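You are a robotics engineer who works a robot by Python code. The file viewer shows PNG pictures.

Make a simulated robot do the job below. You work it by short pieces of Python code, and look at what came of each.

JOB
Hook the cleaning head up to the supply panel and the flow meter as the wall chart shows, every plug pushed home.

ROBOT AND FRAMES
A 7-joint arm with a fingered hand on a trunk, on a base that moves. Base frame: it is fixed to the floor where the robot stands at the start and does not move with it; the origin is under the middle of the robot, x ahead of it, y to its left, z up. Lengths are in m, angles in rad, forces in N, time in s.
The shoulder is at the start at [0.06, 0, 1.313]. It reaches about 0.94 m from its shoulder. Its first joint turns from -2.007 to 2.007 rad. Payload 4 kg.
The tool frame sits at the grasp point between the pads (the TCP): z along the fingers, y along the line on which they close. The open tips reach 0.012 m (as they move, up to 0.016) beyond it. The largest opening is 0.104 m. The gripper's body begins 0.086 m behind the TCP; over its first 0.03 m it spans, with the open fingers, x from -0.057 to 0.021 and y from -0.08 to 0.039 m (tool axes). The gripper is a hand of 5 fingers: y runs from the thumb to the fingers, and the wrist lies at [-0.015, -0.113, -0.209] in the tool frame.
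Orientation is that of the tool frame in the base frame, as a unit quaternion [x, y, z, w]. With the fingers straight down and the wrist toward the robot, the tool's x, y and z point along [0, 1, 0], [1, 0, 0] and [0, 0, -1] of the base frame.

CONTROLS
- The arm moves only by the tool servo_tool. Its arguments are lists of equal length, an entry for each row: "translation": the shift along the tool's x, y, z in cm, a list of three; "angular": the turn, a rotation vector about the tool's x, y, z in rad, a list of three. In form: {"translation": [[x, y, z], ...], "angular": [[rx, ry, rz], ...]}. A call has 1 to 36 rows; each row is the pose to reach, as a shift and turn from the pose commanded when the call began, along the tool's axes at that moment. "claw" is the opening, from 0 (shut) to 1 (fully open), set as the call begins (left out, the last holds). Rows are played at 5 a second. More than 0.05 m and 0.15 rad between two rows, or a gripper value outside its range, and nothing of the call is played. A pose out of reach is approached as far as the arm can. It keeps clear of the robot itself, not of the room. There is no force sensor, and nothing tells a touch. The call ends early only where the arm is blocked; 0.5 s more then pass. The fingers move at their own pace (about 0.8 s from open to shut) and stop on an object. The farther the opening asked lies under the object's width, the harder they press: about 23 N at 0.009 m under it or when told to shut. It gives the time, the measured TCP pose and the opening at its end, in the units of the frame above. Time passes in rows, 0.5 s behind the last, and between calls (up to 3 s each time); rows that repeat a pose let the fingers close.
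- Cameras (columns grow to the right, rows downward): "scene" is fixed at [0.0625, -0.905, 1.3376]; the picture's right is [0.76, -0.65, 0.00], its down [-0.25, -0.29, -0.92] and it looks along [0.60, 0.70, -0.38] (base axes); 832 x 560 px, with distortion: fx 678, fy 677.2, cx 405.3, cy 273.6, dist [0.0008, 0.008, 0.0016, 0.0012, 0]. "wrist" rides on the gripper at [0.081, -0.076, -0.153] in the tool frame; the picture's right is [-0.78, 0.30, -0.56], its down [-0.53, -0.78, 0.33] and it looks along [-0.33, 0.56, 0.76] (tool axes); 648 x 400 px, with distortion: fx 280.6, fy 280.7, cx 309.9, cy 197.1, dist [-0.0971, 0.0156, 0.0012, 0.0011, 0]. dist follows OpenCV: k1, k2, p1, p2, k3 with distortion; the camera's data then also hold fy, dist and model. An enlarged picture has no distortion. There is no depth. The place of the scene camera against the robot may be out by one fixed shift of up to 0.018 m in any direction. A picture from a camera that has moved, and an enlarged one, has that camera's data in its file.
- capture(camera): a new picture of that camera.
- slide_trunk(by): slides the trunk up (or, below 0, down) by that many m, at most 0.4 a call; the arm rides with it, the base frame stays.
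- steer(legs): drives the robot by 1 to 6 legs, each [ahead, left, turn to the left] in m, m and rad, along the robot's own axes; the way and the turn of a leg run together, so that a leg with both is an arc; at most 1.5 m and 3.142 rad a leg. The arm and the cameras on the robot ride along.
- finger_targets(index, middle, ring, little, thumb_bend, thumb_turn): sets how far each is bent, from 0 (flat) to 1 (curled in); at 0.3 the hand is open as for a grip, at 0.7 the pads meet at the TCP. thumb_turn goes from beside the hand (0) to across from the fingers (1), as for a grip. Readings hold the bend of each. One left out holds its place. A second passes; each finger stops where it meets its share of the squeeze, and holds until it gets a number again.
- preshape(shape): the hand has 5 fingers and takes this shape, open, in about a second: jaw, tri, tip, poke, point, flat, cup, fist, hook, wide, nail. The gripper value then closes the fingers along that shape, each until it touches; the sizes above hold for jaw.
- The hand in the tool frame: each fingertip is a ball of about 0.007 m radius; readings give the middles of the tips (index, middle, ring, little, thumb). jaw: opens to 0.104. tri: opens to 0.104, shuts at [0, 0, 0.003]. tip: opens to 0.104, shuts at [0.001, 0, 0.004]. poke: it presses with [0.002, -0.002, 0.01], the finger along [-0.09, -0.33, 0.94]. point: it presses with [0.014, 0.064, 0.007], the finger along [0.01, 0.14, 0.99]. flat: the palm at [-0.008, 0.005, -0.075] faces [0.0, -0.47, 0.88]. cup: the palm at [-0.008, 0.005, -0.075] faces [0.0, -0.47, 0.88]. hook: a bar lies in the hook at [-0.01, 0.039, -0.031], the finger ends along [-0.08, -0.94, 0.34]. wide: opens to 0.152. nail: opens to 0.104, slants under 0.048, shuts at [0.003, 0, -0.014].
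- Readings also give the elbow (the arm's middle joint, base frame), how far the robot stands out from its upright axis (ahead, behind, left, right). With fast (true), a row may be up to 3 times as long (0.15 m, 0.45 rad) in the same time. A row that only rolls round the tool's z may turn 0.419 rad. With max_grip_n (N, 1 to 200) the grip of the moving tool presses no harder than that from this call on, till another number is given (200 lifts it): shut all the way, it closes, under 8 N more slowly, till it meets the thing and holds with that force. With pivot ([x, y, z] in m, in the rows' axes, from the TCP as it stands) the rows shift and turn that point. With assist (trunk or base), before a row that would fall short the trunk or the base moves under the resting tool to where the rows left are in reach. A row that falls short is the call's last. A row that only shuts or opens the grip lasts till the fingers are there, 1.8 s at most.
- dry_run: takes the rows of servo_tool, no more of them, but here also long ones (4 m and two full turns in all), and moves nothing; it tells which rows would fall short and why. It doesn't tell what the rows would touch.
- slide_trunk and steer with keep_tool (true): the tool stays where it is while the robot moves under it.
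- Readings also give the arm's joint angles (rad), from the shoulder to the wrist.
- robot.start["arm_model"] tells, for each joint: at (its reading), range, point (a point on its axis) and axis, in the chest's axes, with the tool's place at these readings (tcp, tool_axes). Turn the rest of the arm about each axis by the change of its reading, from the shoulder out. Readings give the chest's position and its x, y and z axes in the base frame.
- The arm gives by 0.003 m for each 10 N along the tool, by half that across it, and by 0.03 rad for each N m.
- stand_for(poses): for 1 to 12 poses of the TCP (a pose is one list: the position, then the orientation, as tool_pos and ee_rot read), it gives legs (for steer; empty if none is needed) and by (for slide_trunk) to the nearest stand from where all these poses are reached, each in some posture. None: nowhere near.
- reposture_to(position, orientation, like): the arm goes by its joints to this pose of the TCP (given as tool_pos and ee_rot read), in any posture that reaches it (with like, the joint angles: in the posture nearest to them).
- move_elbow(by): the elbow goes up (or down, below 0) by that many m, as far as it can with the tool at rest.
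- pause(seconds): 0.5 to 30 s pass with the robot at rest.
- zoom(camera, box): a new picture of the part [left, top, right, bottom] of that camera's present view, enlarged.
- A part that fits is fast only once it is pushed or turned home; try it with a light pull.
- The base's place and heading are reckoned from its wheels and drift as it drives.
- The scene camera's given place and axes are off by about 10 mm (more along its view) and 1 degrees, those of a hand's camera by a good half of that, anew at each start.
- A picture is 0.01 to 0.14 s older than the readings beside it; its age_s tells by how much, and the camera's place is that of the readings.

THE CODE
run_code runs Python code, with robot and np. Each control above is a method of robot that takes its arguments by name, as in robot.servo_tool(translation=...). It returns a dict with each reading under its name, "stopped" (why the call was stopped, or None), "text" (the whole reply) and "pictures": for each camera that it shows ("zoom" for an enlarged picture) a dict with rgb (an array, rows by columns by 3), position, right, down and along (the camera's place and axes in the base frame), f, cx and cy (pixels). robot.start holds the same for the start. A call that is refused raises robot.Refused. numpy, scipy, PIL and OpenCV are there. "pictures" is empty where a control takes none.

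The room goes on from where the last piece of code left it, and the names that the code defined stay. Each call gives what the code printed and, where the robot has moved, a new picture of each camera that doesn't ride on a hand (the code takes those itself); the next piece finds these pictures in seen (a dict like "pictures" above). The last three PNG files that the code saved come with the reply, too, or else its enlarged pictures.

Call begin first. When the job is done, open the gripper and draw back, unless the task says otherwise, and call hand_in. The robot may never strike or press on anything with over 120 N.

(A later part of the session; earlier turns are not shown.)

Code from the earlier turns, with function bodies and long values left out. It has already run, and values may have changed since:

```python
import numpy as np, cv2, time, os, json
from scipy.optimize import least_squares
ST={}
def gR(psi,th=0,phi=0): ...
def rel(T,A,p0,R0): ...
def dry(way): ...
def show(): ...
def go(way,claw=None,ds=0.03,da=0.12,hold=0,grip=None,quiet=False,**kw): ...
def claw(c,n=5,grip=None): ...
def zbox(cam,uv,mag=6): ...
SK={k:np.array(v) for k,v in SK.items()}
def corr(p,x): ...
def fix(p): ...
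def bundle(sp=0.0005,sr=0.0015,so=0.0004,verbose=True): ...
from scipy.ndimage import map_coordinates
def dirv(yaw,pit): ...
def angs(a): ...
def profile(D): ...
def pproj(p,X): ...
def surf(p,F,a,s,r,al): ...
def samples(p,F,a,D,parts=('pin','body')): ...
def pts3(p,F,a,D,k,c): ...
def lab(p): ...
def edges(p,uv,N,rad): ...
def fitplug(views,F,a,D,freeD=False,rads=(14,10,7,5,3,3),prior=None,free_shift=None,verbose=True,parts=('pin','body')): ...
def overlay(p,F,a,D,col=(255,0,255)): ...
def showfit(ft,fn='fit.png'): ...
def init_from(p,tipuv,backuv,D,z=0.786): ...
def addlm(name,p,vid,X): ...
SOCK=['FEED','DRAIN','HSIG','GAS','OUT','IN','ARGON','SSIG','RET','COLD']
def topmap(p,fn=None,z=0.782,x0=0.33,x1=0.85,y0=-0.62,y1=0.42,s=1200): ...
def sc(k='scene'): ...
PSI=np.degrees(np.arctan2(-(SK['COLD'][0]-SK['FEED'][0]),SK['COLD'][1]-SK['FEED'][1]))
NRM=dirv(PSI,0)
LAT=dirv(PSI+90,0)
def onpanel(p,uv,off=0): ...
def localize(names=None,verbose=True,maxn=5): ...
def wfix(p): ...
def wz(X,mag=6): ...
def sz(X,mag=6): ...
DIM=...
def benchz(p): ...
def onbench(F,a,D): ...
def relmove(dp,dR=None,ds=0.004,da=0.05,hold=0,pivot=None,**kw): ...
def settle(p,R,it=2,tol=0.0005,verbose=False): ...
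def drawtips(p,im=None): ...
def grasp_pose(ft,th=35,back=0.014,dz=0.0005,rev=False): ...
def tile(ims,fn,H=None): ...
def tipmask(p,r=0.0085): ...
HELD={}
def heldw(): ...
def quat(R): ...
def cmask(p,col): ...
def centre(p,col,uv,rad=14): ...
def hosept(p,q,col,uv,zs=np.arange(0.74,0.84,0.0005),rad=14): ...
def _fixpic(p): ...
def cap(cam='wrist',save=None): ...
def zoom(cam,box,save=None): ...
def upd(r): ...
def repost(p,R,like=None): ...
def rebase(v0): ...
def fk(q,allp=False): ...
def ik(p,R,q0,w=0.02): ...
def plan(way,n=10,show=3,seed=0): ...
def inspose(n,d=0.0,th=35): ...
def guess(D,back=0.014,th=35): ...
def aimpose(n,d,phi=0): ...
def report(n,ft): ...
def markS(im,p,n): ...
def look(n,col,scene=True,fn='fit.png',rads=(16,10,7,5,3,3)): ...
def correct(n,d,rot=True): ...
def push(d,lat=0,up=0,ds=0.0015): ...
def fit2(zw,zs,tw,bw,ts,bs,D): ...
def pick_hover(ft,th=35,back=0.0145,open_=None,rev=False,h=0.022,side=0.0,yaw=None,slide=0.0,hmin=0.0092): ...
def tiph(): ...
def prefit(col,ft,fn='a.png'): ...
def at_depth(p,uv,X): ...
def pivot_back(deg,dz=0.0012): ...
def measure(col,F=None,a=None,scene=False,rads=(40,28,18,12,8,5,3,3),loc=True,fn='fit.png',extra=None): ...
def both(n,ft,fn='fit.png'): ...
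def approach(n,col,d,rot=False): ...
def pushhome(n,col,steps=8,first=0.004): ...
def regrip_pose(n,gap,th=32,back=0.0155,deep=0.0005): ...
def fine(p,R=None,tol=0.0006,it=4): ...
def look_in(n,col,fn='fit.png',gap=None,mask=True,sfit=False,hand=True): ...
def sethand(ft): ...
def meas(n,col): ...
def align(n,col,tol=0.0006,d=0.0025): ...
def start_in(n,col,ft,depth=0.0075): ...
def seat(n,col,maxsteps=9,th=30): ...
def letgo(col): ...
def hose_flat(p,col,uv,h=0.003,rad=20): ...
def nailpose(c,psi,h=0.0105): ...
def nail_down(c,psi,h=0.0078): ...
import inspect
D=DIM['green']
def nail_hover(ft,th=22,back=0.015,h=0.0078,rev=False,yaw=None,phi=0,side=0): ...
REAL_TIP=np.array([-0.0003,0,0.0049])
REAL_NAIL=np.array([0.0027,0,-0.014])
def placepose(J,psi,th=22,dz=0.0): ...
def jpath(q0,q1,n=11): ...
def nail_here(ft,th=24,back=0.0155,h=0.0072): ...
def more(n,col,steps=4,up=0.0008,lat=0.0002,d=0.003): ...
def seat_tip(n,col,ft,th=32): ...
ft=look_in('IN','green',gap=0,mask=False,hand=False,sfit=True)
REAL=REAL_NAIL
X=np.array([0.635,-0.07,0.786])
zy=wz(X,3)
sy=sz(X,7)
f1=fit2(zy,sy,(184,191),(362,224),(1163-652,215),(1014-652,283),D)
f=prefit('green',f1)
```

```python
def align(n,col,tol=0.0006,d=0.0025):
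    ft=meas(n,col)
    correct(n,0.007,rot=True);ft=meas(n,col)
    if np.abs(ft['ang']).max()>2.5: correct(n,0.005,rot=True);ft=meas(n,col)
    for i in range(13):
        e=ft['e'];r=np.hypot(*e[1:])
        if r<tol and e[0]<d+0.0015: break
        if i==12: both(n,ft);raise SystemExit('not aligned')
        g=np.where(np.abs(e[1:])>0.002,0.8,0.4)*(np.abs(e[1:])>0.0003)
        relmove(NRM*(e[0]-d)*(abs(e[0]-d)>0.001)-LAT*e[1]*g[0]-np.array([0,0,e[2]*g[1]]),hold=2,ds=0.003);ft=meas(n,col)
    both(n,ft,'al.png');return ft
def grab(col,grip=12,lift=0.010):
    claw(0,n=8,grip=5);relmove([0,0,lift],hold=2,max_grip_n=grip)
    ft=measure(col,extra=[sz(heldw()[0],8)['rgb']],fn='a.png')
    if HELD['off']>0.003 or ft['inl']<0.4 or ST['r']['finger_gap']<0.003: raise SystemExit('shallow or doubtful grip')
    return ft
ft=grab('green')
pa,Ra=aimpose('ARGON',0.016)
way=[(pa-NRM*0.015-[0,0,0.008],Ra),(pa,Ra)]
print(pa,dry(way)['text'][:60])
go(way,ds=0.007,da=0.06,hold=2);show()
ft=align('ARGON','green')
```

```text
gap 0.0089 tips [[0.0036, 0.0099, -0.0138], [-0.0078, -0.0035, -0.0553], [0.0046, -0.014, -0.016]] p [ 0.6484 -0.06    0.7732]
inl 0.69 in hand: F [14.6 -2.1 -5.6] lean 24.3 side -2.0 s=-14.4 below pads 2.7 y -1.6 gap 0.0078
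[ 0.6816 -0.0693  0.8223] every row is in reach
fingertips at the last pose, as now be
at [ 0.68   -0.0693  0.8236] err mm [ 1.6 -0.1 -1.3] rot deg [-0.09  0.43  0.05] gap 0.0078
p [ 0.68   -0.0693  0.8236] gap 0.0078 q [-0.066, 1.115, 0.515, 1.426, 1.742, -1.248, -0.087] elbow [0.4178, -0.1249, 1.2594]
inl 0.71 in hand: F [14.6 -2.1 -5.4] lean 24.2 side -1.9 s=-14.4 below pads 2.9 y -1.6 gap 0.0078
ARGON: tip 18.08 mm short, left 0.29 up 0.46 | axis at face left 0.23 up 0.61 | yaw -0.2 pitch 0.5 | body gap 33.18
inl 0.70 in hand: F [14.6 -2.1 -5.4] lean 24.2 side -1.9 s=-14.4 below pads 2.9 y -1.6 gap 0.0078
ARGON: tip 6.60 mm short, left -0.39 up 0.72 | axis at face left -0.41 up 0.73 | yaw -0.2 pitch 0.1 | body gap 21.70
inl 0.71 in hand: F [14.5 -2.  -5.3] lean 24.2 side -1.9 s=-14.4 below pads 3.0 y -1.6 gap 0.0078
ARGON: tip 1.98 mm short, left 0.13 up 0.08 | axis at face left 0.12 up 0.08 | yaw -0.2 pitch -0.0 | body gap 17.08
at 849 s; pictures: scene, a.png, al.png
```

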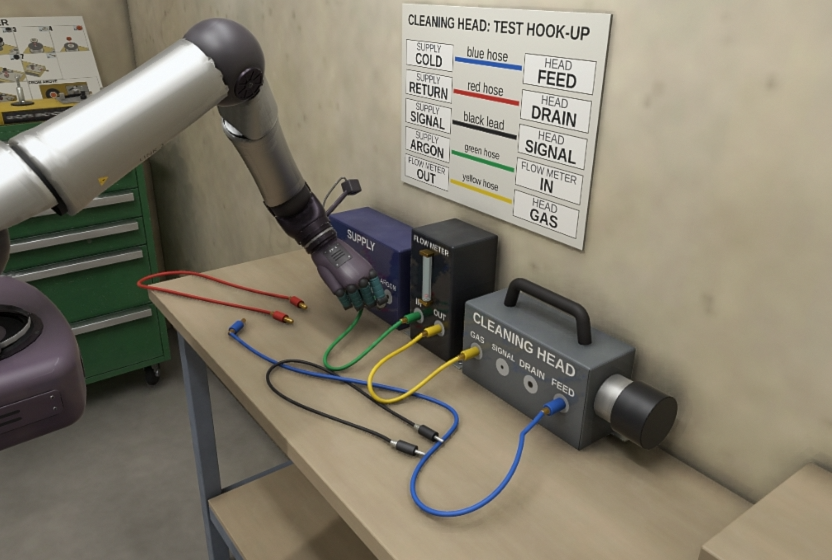

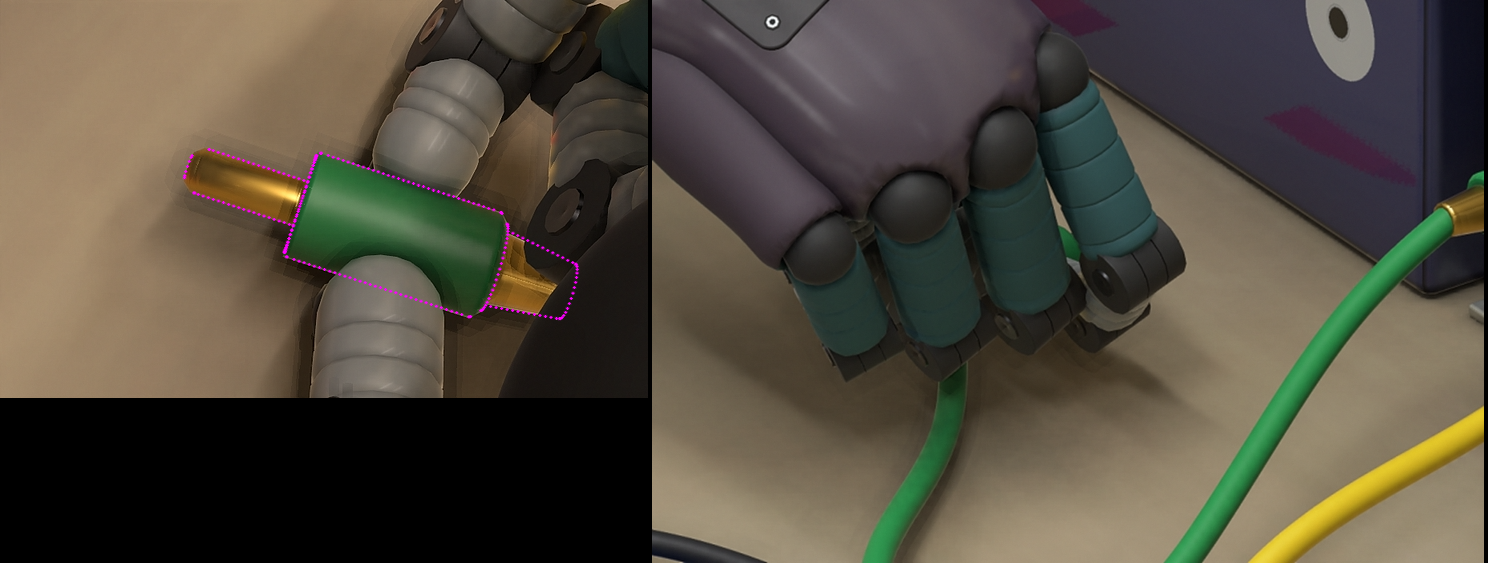

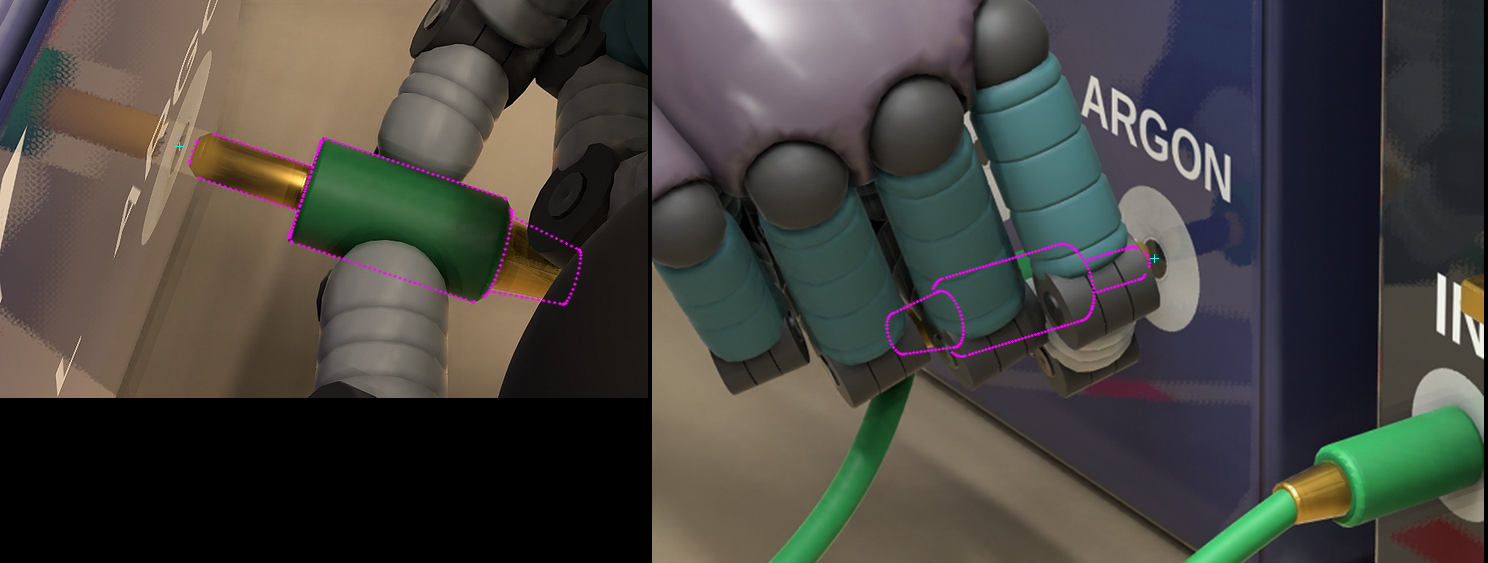

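```python
s=sz(SK['ARGON']-NRM*0.004,30)
im=markS(overlay(s,ft['F'],ft['a'],ft['D']),s,'ARGON')
tile([s['rgb'],im],'a.png')
z=ft['views'][0]
f_=fitplug([z],ft['F'],ft['a'],D,rads=(5,3,3),verbose=True)
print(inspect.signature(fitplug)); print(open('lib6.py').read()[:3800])
```

```text
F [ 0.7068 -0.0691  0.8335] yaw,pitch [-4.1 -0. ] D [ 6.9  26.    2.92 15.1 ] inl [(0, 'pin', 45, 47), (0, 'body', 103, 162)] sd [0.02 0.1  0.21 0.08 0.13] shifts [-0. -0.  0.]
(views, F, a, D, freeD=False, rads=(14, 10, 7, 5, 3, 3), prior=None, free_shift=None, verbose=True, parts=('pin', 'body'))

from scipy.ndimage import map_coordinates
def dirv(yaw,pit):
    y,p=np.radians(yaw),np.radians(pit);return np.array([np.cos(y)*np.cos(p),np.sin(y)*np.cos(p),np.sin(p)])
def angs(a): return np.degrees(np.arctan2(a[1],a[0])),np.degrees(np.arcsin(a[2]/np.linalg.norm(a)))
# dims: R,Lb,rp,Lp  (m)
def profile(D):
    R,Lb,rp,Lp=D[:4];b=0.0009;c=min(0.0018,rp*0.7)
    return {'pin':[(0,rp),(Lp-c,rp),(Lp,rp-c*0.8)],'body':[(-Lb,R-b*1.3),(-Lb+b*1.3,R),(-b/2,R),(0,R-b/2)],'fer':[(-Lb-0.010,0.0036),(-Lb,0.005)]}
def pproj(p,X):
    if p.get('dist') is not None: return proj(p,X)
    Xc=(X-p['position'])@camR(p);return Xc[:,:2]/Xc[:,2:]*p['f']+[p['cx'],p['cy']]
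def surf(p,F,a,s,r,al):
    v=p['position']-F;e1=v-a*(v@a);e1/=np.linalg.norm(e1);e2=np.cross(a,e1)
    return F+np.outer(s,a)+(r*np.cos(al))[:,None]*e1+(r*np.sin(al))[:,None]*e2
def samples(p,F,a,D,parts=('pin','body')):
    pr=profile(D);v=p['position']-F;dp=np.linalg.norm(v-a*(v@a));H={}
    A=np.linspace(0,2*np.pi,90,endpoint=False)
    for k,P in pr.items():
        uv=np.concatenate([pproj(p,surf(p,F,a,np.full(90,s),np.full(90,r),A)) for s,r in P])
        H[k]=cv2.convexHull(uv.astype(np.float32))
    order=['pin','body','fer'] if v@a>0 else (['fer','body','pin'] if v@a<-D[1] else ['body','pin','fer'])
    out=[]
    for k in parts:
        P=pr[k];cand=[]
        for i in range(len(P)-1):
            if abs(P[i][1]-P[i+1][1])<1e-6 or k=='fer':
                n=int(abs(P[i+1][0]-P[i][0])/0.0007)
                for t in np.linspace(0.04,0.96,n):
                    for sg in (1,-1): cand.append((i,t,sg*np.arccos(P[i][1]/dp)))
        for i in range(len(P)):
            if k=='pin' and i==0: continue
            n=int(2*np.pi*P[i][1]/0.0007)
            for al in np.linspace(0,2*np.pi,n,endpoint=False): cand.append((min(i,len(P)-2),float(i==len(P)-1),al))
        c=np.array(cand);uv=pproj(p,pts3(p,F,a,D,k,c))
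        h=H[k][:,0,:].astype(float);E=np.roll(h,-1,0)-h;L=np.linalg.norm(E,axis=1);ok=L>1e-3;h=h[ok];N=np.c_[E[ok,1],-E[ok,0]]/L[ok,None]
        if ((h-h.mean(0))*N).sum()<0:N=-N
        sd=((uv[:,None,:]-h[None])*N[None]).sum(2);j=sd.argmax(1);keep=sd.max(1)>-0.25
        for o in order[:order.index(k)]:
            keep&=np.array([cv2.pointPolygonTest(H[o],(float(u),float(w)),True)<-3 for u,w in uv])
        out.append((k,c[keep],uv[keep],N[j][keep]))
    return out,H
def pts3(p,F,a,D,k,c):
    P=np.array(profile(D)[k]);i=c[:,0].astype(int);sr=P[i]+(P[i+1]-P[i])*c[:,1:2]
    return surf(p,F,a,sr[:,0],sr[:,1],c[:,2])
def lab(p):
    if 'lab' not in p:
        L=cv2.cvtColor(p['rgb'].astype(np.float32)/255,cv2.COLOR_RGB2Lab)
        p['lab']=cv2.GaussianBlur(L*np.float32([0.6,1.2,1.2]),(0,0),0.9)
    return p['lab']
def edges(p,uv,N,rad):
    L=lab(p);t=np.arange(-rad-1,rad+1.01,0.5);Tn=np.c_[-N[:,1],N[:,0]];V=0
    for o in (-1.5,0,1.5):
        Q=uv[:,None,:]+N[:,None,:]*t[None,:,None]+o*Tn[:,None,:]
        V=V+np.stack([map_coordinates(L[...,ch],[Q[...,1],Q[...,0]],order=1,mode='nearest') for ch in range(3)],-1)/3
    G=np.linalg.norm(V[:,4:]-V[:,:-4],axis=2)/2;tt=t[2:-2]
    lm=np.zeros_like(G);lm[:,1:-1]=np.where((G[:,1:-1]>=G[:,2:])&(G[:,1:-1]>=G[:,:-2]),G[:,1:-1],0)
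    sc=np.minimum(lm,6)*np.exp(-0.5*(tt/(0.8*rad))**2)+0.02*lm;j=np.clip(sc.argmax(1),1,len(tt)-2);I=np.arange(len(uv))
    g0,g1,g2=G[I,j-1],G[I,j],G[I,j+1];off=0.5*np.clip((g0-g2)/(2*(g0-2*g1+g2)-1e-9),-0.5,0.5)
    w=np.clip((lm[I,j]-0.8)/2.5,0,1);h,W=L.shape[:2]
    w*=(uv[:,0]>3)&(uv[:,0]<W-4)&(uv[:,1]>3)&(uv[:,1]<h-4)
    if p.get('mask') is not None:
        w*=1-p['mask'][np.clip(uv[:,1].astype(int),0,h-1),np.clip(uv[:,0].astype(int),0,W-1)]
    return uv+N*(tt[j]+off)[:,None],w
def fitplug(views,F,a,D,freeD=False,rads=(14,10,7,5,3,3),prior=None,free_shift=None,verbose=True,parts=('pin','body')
at 849 s; pictures: a.png
```

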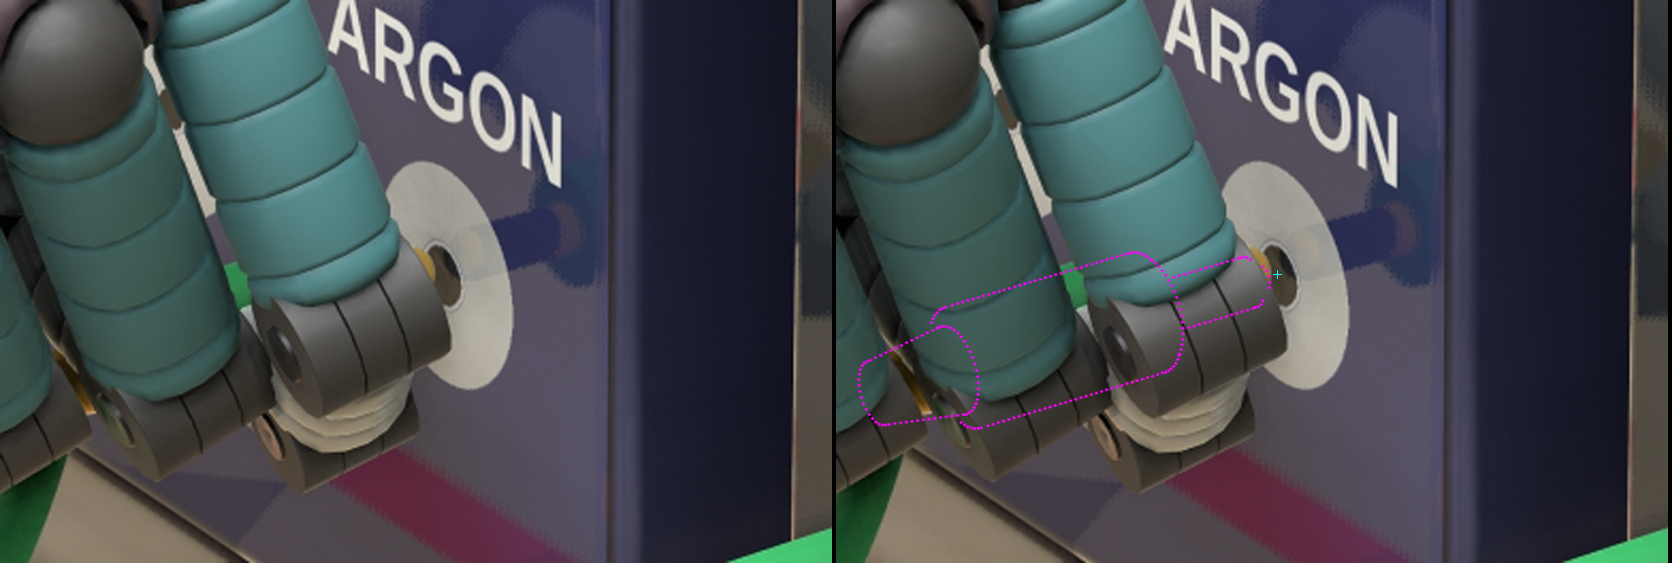

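```python
BIAS=np.array([0,0.00045,0.00085])   # true minus measured (depth, left, up)
def chk(n,ft,fn='a.png'):
    s=sz(SK[n]-NRM*0.01,15);z=ft['views'][0];b=LAT*BIAS[1]+[0,0,BIAS[2]]
    tile([markS(overlay(z,ft['F'],ft['a'],ft['D']),z,n),markS(overlay(s,ft['F']+b,ft['a'],ft['D']),s,n)],fn)
def trim(n,col,ft,tol=0.0005,d=0.0025,it=10):
    for i in range(it):
        e=ft['e']+BIAS;r=np.hypot(*e[1:])
        if r<tol: break
        g=np.where(np.abs(e[1:])>0.002,0.8,0.45)*(np.abs(e[1:])>0.0003)
        relmove(NRM*(e[0]-d)*(abs(e[0]-d)>0.0012)-LAT*e[1]*g[0]-np.array([0,0,e[2]*g[1]]),hold=2,ds=0.003);ft=meas(n,col)
    print('trimmed',np.round((ft['e']+BIAS)*1e3,2));chk(n,ft);return ft
ft=trim('ARGON','green',ft)
```

```text
inl 0.71 in hand: F [14.5 -2.1 -5.4] lean 24.2 side -1.9 s=-14.4 below pads 3.0 y -1.6 gap 0.0078
ARGON: tip 1.38 mm short, left 0.28 up -0.79 | axis at face left 0.27 up -0.80 | yaw -0.2 pitch -0.3 | body gap 16.48
inl 0.71 in hand: F [14.5 -2.  -5.3] lean 24.2 side -1.9 s=-14.4 below pads 3.0 y -1.6 gap 0.0078
ARGON: tip 1.68 mm short, left -0.42 up -0.34 | axis at face left -0.42 up -0.35 | yaw -0.1 pitch -0.4 | body gap 16.78
inl 0.70 in hand: F [14.5 -2.1 -5.4] lean 24.2 side -1.9 s=-14.4 below pads 3.0 y -1.6 gap 0.0078
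ARGON: tip 0.74 mm short, left -0.91 up -1.13 | axis at face left -0.92 up -1.13 | yaw -0.2 pitch -0.3 | body gap 15.84
inl 0.71 in hand: F [14.5 -2.  -5.3] lean 24.2 side -1.9 s=-14.4 below pads 3.1 y -1.6 gap 0.0078
ARGON: tip 2.56 mm short, left -0.46 up -1.30 | axis at face left -0.46 up -1.31 | yaw -0.2 pitch -0.4 | body gap 17.66
trimmed [ 2.56 -0.01 -0.45]
at 852 s; pictures: scene, a.png
```

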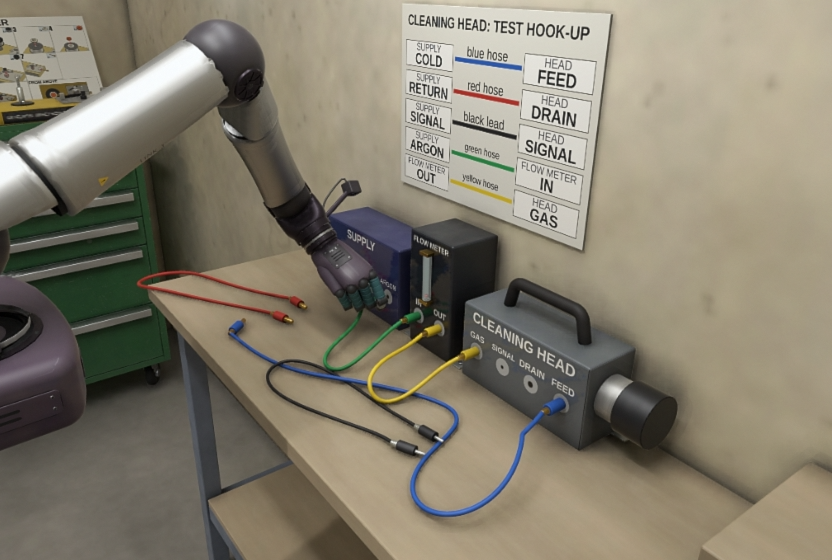

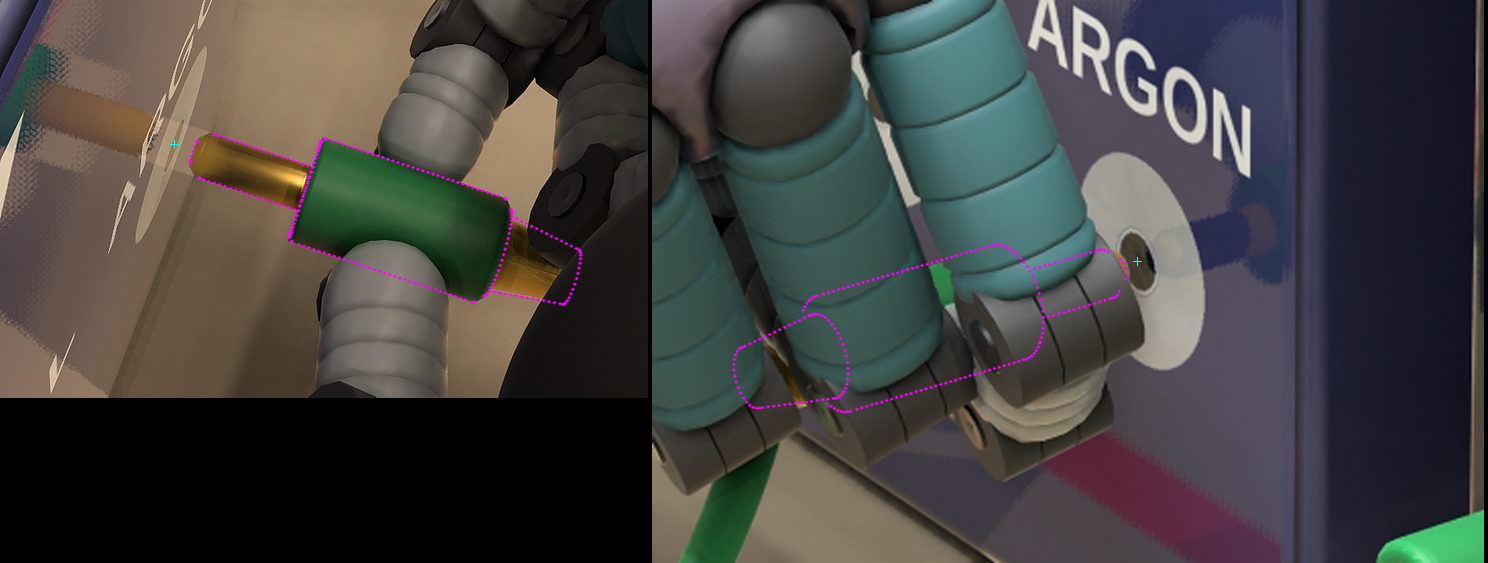

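```python
def feed(n,col,ft,goal=0.0078,steps=7):
    e=ft['e']+BIAS;B=np.c_[NRM,LAT,[0,0,1]];d0=e[0];cmd=d0+0.003
    push(cmd,lat=-e[1]*0.5,up=-e[2]*0.5);ims=[]
    for i in range(steps):
        ft=meas(n,col);dep=-ft['e'][0];lag=cmd-(d0+dep);print('   depth %.1f lag %.1f'%(dep*1e3,lag*1e3));ims.append(markS(ft['im'],ft['views'][0],n))
        if dep>=goal or lag>0.0065: break
        if dep<0.0012 and lag>0.002: print('not entering');break
        yw,pt=np.radians(ft['ang']);st=np.array([0.0025 if lag<0.0035 else 0.0,np.clip(yw*0.02,-0.0015,0.0015)+0.0002,np.clip(pt*0.015,-0.001,0.001)])
        cmd+=st[0];relmove(B@st,ds=0.0015,hold=2)
    ST['lag']=lag;tile(ims[-3:],'a.png');return ft
ft=feed('ARGON','green',ft)
```

```text
inl 0.70 in hand: F [14.7 -2.2 -5.6] lean 24.1 side -1.9 s=-14.4 below pads 2.7 y -1.7 gap 0.0078
ARGON: tip -1.11 mm short, left -0.39 up -0.59 | axis at face left -0.39 up -0.58 | yaw -0.2 pitch -0.3 | body gap 13.99
   depth 1.1 lag 1.9
inl 0.61 in hand: F [14.4 -2.2 -5.9] lean 22.5 side -2.6 s=-14.0 below pads 3.0 y -1.5 gap 0.0079
ARGON: tip -3.64 mm short, left -0.18 up -0.54 | axis at face left -0.21 up -0.62 | yaw 0.5 pitch 1.4 | body gap 11.46
   depth 3.6 lag 1.9
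inl 0.59 in hand: F [13.8 -2.3 -5.8] lean 23.8 side -2.3 s=-13.5 below pads 3.0 y -1.7 gap 0.0074
ARGON: tip -4.68 mm short, left 0.13 up -1.05 | axis at face left 0.11 up -1.07 | yaw 0.2 pitch 0.2 | body gap 10.42
   depth 4.7 lag 3.3
inl 0.63 in hand: F [13.5 -2.2 -6.1] lean 23.1 side -2.6 s=-13.1 below pads 3.0 y -1.6 gap 0.0074
ARGON: tip -6.46 mm short, left -0.48 up 0.18 | axis at face left -0.53 up 0.09 | yaw 0.4 pitch 0.8 | body gap 8.64
   depth 6.5 lag 4.0
inl 0.61 in hand: F [13.8 -2.  -5.9] lean 23.3 side -1.6 s=-13.4 below pads 3.0 y -1.6 gap 0.0074
ARGON: tip -7.82 mm short, left -0.24 up -1.02 | axis at face left -0.17 up -1.11 | yaw -0.5 pitch 0.6 | body gap 7.28
   depth 7.8 lag 2.7
at 857 s; pictures: scene, a.png
```

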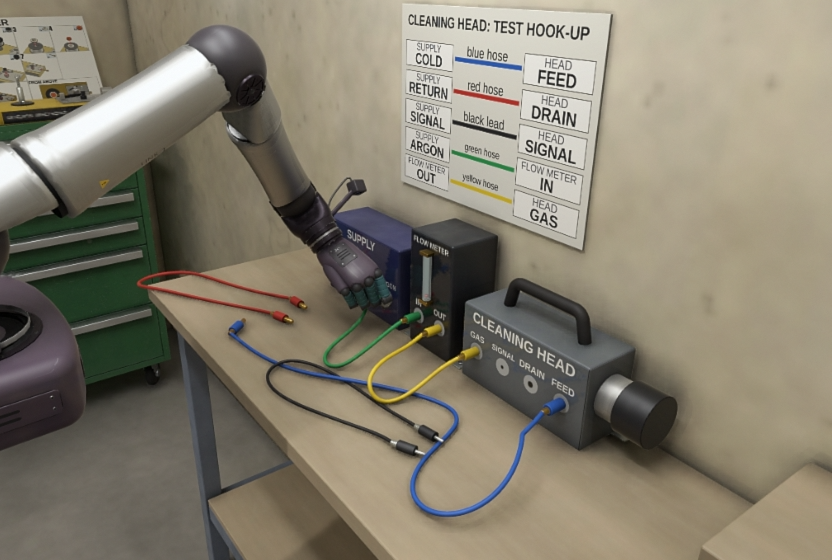

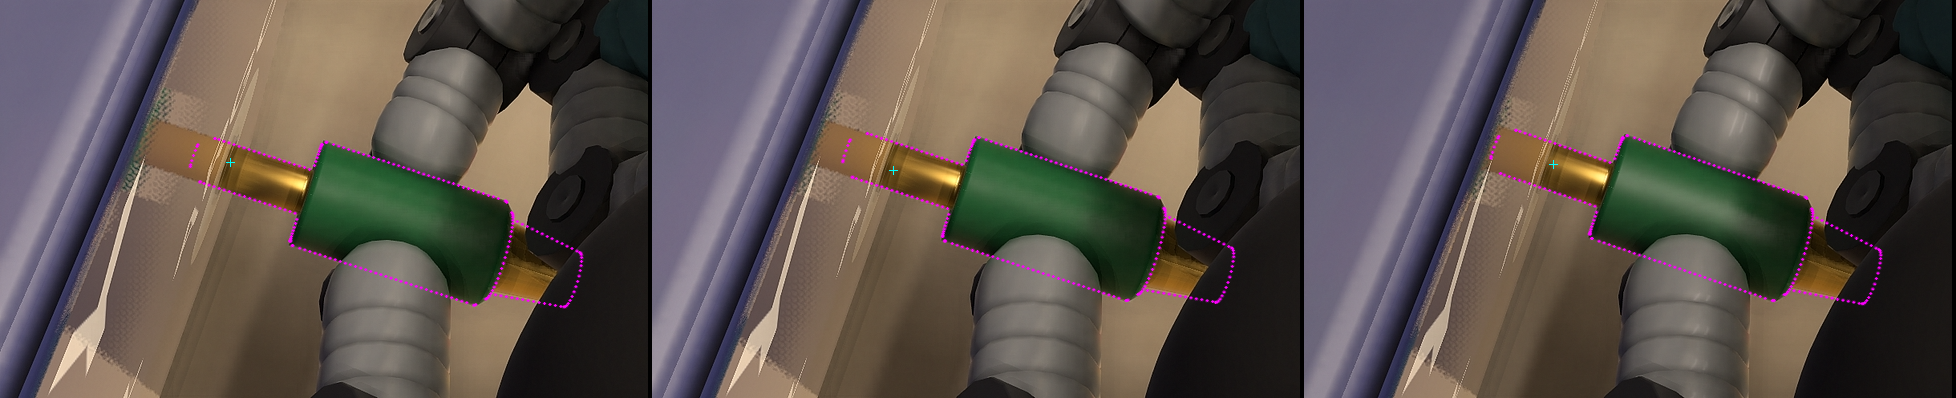

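```python
def swap_and_seat(n,col,ft):
    global REAL
    D=DIM[col];g=(SK[n]-ft['F'])@NRM
    relmove(-NRM*max(0,ST.pop('lag',0)-0.001),ds=0.002,hold=1)
    claw((2*D[0]+0.011)/0.104,n=6)
    relmove(-NRM*0.003+[0,0,0.02],ds=0.005);relmove(-NRM*0.04+[0,0,0.045],ds=0.012,hold=1)
    upd(robot.preshape(shape='tip'));REAL=REAL_TIP;claw((2*D[0]+0.009)/0.104,n=5)
    ft=look_in(n,col,gap=g,mask=False,hand=False,sfit=True)
    if ft['inl']<0.6: raise SystemExit('plug not seen in the socket')
    return seat_tip(n,col,ft)
ft=swap_and_seat('ARGON','green',ft)
```

```text
gap 0.0248 tips [[0.0019, 0.0199, -0.0144], [-0.0078, -0.003, -0.0465], [0.0021, -0.0199, -0.0149]] p [ 0.7049 -0.0706  0.8226]
gap 0.0237 tips [[-0.0001, 0.0177, 0.0041], [-0.0094, -0.0036, -0.0471], [-0.0005, -0.0199, 0.0028]] p [ 0.6632 -0.0673  0.8877]
ARGON: tip -7.48 mm short, left -0.14 up 0.14 | axis at face left -0.03 up -0.28 | yaw -0.9 pitch 3.3 | body gap 7.60
   inl 0.97 tool depth -62.0 left -1.9 up 54.3 tips [[-0.0001, 0.0177, 0.0041], [-0.0005, -0.0199, 0.0028]]
gap 0.0237 tips [[-0.0001, 0.0177, 0.0041], [-0.0094, -0.0036, -0.0471], [-0.0005, -0.0199, 0.0028]] p [ 0.6831 -0.0673  0.8384]
in hand: F [26.3 -0.2 22.2] lean 28.9 side 0.8 s=-31.7 below pads 2.3 y -0.6 gap 0.0237
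ARGON: tip -7.37 mm short, left 0.06 up 0.39 | axis at face left 0.17 up -0.01 | yaw -0.9 pitch 3.1 | body gap 7.71
   inl 0.95 tool depth -41.8 left 0.1 up 4.4 tips [[-0.0001, 0.0177, 0.0041], [-0.0005, -0.0199, 0.0028]]
fine err [-0.4  0.2  0.1]
gap 0.0043 tips [[0.001, 0.0077, 0.0041], [-0.0093, -0.0021, -0.0581], [0.0003, -0.0083, 0.0022]] p [ 0.6861 -0.0679  0.8375]
in hand: F [27.5 -0.2 20.9] lean 28.3 side 0.3 s=-32.0 below pads 0.9 y -0.4 gap 0.0043
ARGON: tip -10.12 mm short, left 0.14 up 0.45 | axis at face left 0.22 up -0.16 | yaw -0.5 pitch 3.4 | body gap 4.95
   inl 0.87 tool depth -39.3 left 0.1 up 2.8 tips [[0.001, 0.0077, 0.0041], [0.0003, -0.0083, 0.0022]]
in hand: F [27.4 -0.3 20.7] lean 28.2 side 0.5 s=-31.9 below pads 0.9 y -0.5 gap 0.0038
ARGON: tip -10.09 mm short, left 0.14 up 0.45 | axis at face left 0.23 up -0.16 | yaw -0.5 pitch 3.5 | body gap 4.98
   inl 0.87 tool depth -39.2 left 0.1 up 2.8 tips [[0.001, 0.0077, 0.0041], [0.0003, -0.0083, 0.0022]]
in hand: F [26.8 -0.1 20.3] lean 27.8 side 0.6 s=-31.2 below pads 1.0 y -0.4 gap 0.0036
ARGON: tip -10.09 mm short, left 0.12 up 0.41 | axis at face left 0.25 up -0.24 | yaw -0.8 pitch 3.7 | body gap 4.98
   inl 0.86 tool depth -38.4 left 0.3 up 2.8 tips [[0.001, 0.0077, 0.0041], [-0.0007, -0.0087, 0.0029]]
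in hand: F [26.2 -0.2 20. ] lean 27.9 side 0.6 s=-30.4 below pads 0.9 y -0.5 gap 0.0036
ARGON: tip -10.01 mm short, left 0.08 up 0.50 | axis at face left 0.22 up -0.11 | yaw -0.8 pitch 3.5 | body gap 5.06
   inl 0.83 tool depth -37.8 left 0.3 up 3.0 tips [[0.001, 0.0077, 0.0041], [-0.0007, -0.0087, 0.0029]]
in hand: F [25.9 -0.1 19.9] lean 27.6 side 0.3 s=-30.2 below pads 1.2 y -0.3 gap 0.0036
ARGON: tip -10.32 mm short, left 0.08 up 0.48 | axis at face left 0.20 up -0.16 | yaw -0.7 pitch 3.5 | body gap 4.75
   inl 0.85 tool depth -37.3 left 0.4 up 3.2 tips [[0.001, 0.0077, 0.0041], [-0.0028, -0.0089, 0.0019]]
in hand: F [25.8 -0.1 20.3] lean 28.6 side 0.4 s=-30.3 below pads 1.0 y -0.3 gap 0.0036
ARGON: tip -15.13 mm short, left 0.09 up 0.47 | axis at face left 0.31 up -0.20 | yaw -0.8 pitch 2.5 | body gap -0.04
   inl 0.85 tool depth -32.5 left 0.5 up 3.8 tips [[0.001, 0.0077, 0.0041], [-0.002, -0.0079, 0.0025]]
cmd [15.   0.9  1.4] moved [6.8 0.3 1. ]
at 881 s; pictures: scene, fit.png, a.png
```

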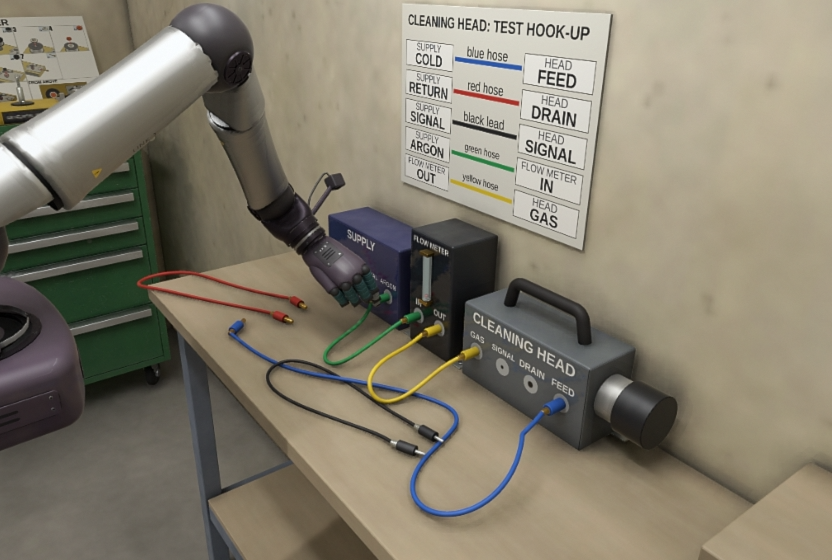

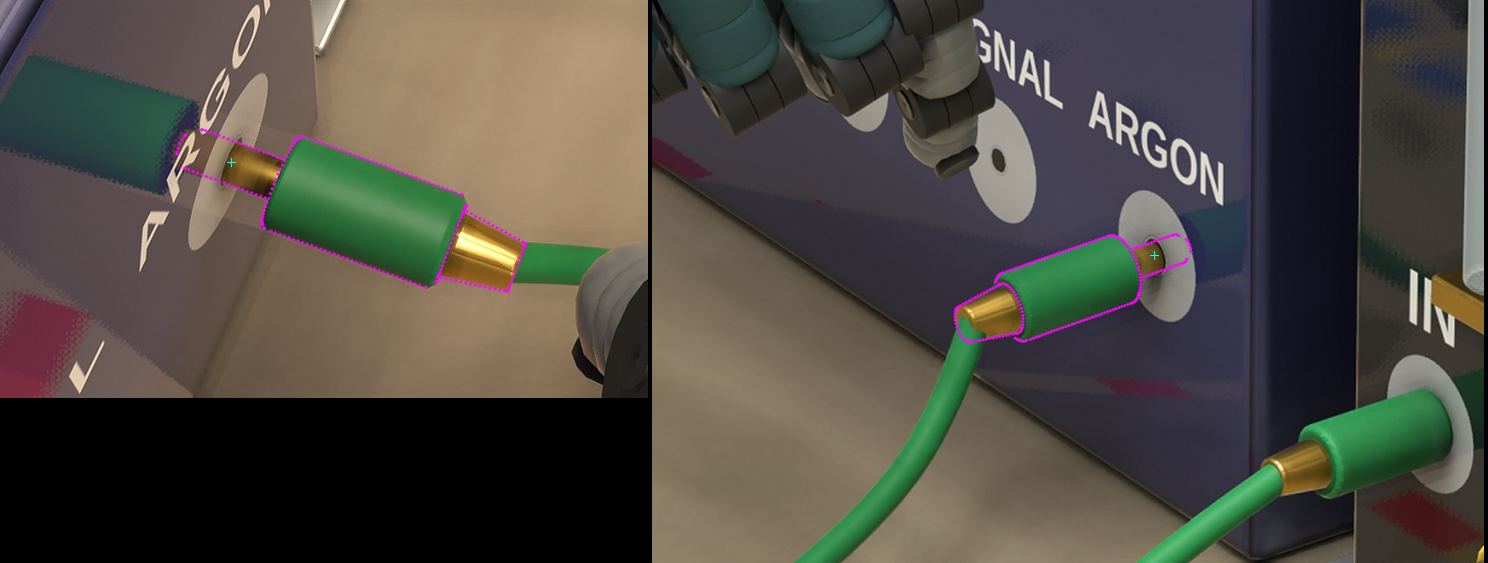

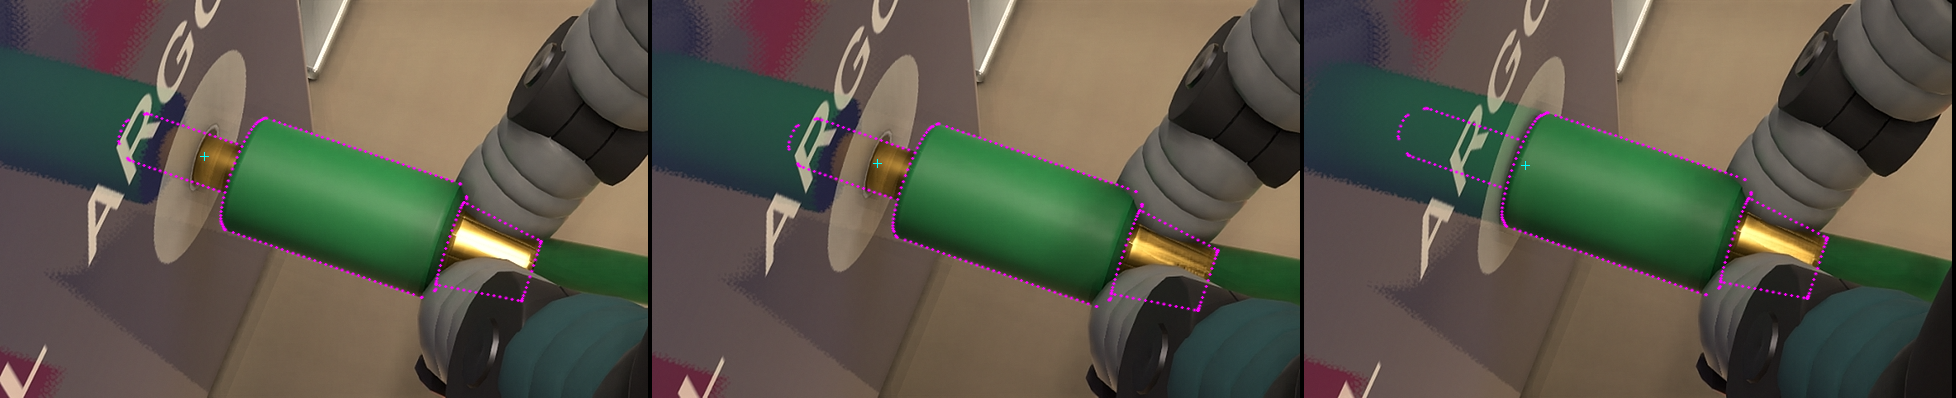

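```python
ft=more('ARGON','green',steps=1,up=0.001,lat=0.0,d=0.0005)
letgo('green');relmove(-NRM*0.02+[0,0,0.015],ds=0.01,hold=2)
ft=look_in('ARGON','green',gap=0,mask=False,hand=False,sfit=True)
upd(robot.preshape(shape='nail'));REAL=REAL_NAIL
go((np.array([0.58,-0.10,0.90]),gR(-15,22)),claw=0.23,ds=0.02,hold=2);show()
topmap(cap('scene'),'map.png');w=cap('wrist','w.png')
```

```text
in hand: F [25.9 -0.  20.2] lean 28.3 side 0.3 s=-30.3 below pads 1.0 y -0.2 gap 0.0036
ARGON: tip -15.21 mm short, left 0.10 up 0.50 | axis at face left 0.30 up -0.26 | yaw -0.7 pitch 2.8 | body gap -0.13
   inl 0.86 tool depth -32.4 left 0.5 up 3.6 tips [[0.001, 0.0077, 0.0041], [-0.002, -0.0079, 0.0025]]
lag 7.9
gap 0.0233 tips [[0.0011, 0.0192, 0.0035], [-0.0083, -0.0023, -0.0471], [-0.0005, -0.0199, 0.003]] p [ 0.6913 -0.068   0.8369]
ARGON: tip -15.31 mm short, left -0.02 up 0.21 | axis at face left -0.03 up -0.31 | yaw 0.0 pitch 1.9 | body gap -0.22
   inl 0.93 tool depth -62.0 left 0.6 up 56.7 tips [[0.0011, 0.0192, 0.0035], [-0.0005, -0.0199, 0.003]]
at [ 0.5801 -0.0985  0.9013] err mm [-0.1 -1.5 -1.3] rot deg [-0.08  0.34  0.09] gap 0.0246
p [ 0.5801 -0.0985  0.9013] gap 0.0246 q [0.03, 0.819, 0.599, 1.754, 1.944, -1.332, 0.01] elbow [0.3621, -0.153, 1.3441]
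at 891 s; pictures: scene, fit.png, map.png, w.png
```

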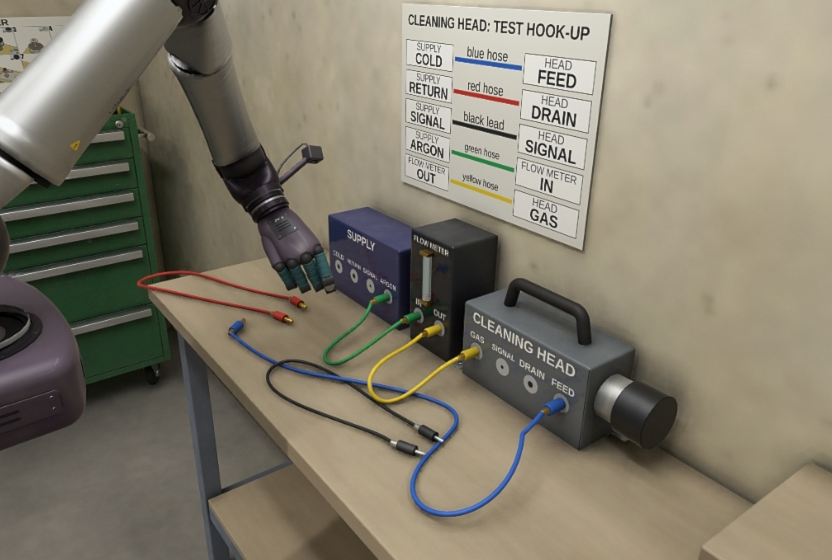

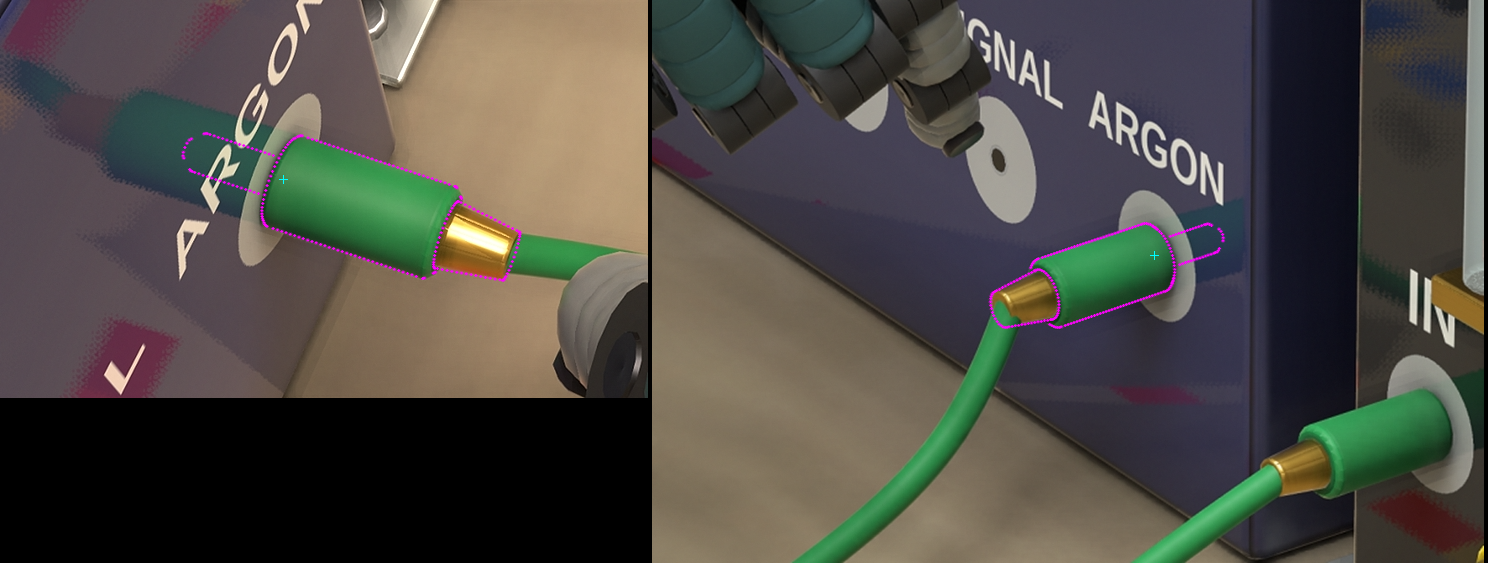

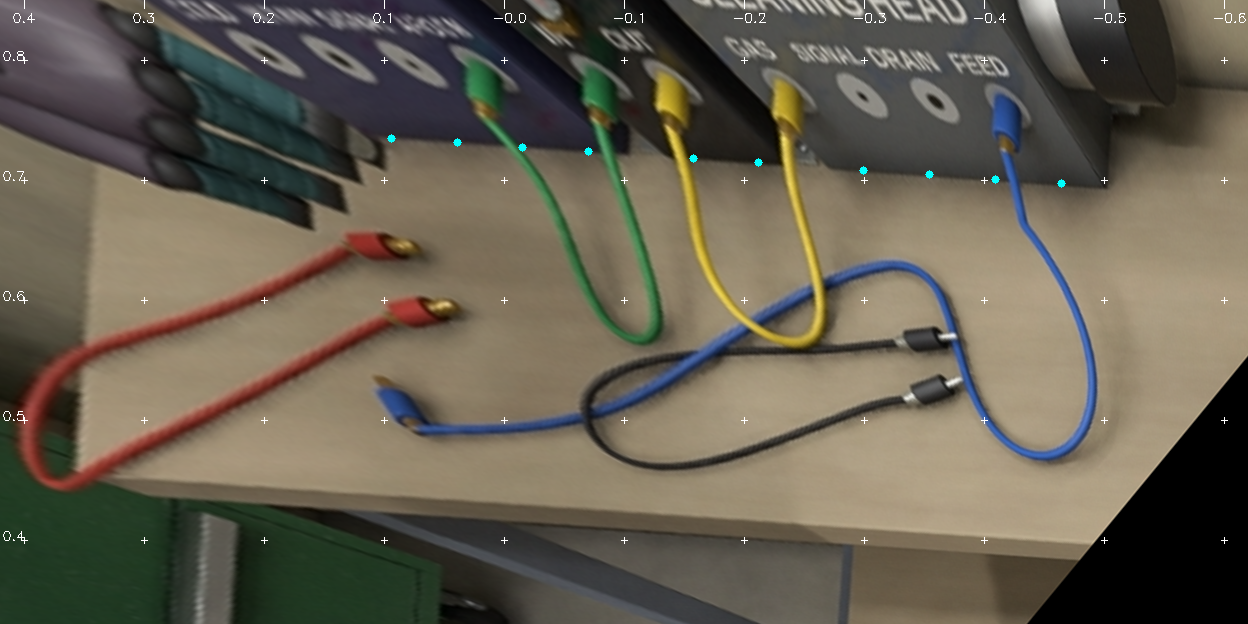

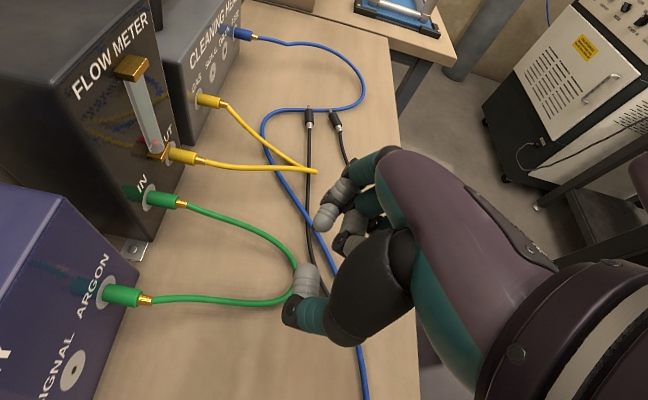

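```python
PLUGGED={'FEED':'blue','GAS':'yellow','OUT':'yellow','IN':'green','ARGON':'green'}
UPV=np.array([0,0,1.])
def ringpts(n,r,N=72):
    A=np.linspace(0,2*np.pi,N,endpoint=False);return SK[n]+r*(np.outer(np.cos(A),LAT)+np.outer(np.sin(A),UPV))
def ringedge(p,n,r,rad,N=72):
    X=ringpts(n,r,N);uv=pproj(p,X);T=np.roll(uv,-1,0)-np.roll(uv,1,0);T/=np.linalg.norm(T,axis=1)[:,None];Nn=np.c_[T[:,1],-T[:,0]]
    if ((uv-uv.mean(0))*Nn).sum()<0: Nn=-Nn
    L=lab(p)[...,0];t=np.arange(-rad-1,rad+1.01,0.5);Q=uv[:,None,:]+Nn[:,None,:]*t[None,:,None]
    V=map_coordinates(L,[Q[...,1],Q[...,0]],order=1,mode='nearest');G=(V[:,:-4]-V[:,4:])/2;tt=t[2:-2]   # bright inside -> dark outside
    lm=np.zeros_like(G);lm[:,1:-1]=np.where((G[:,1:-1]>=G[:,2:])&(G[:,1:-1]>=G[:,:-2]),np.maximum(G[:,1:-1],0),0)
    sc=np.minimum(lm,3)*np.exp(-0.5*(tt/(0.8*rad))**2);j=np.clip(sc.argmax(1),1,len(tt)-2);I=np.arange(N)
    g0,g1,g2=G[I,j-1],G[I,j],G[I,j+1];off=0.5*np.clip((g0-g2)/(2*(g0-2*g1+g2)-1e-9),-0.5,0.5)
    w=np.clip((lm[I,j]-0.35)/0.9,0,1);h,W=L.shape
    w*=(uv[:,0]>4)&(uv[:,0]<W-5)&(uv[:,1]>4)&(uv[:,1]<h-5)
    if n in PLUGGED:
        H=samples(p,SK[n],NRM,DIM[PLUGGED[n]],parts=())[1]
        for k in ('body','fer'): w*=np.array([cv2.pointPolygonTest(H[k],(float(u),float(v)),True)<-4 for u,v in uv])
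    return X,uv+Nn*(tt[j]+off)[:,None],Nn,w
for n in SOCK:
    s=sz(SK[n],12);x=np.array([0,0,0.0128])
    for rad in (12,6,3):
        X,q,Nn,w=ringedge(s,n,x[2],rad);U=(X-SK[n])/x[2]
        def f(y):
            e=((pproj(s,SK[n]+LAT*y[0]*1e-3+UPV*y[1]*1e-3+U*y[2]*1e-3)-q)*Nn).sum(1);return np.sign(e)*np.sqrt(np.log1p(e**2))*w
        r=least_squares(f,x*1e3);x=r.x*1e-3
    print(n,np.round(x*1e3,2),int((w>0.5).sum()),'rms %.2f'%np.sqrt(2*r.cost/w.sum()))
```

```text
FEED [-0.42  0.33 13.06] 31 rms 0.23
DRAIN [-0.5   0.39 13.05] 27 rms 0.24
HSIG [-0.49  0.34 13.08] 38 rms 0.23
GAS [-0.37  0.34 13.07] 58 rms 0.20
OUT [-0.51  0.19 13.13] 55 rms 0.23
IN [-0.49  0.29 13.12] 58 rms 0.22
ARGON [-0.76  0.25 13.11] 40 rms 0.21
SSIG [-0.72  0.23 13.09] 61 rms 0.27
RET [-0.84  0.28 13.11] 53 rms 0.18
COLD [-0.67  0.31 13.1 ] 72 rms 0.16
at 891 s; pictures: 2704_zoom.png, 2705_zoom.png, 2706_zoom.png
```

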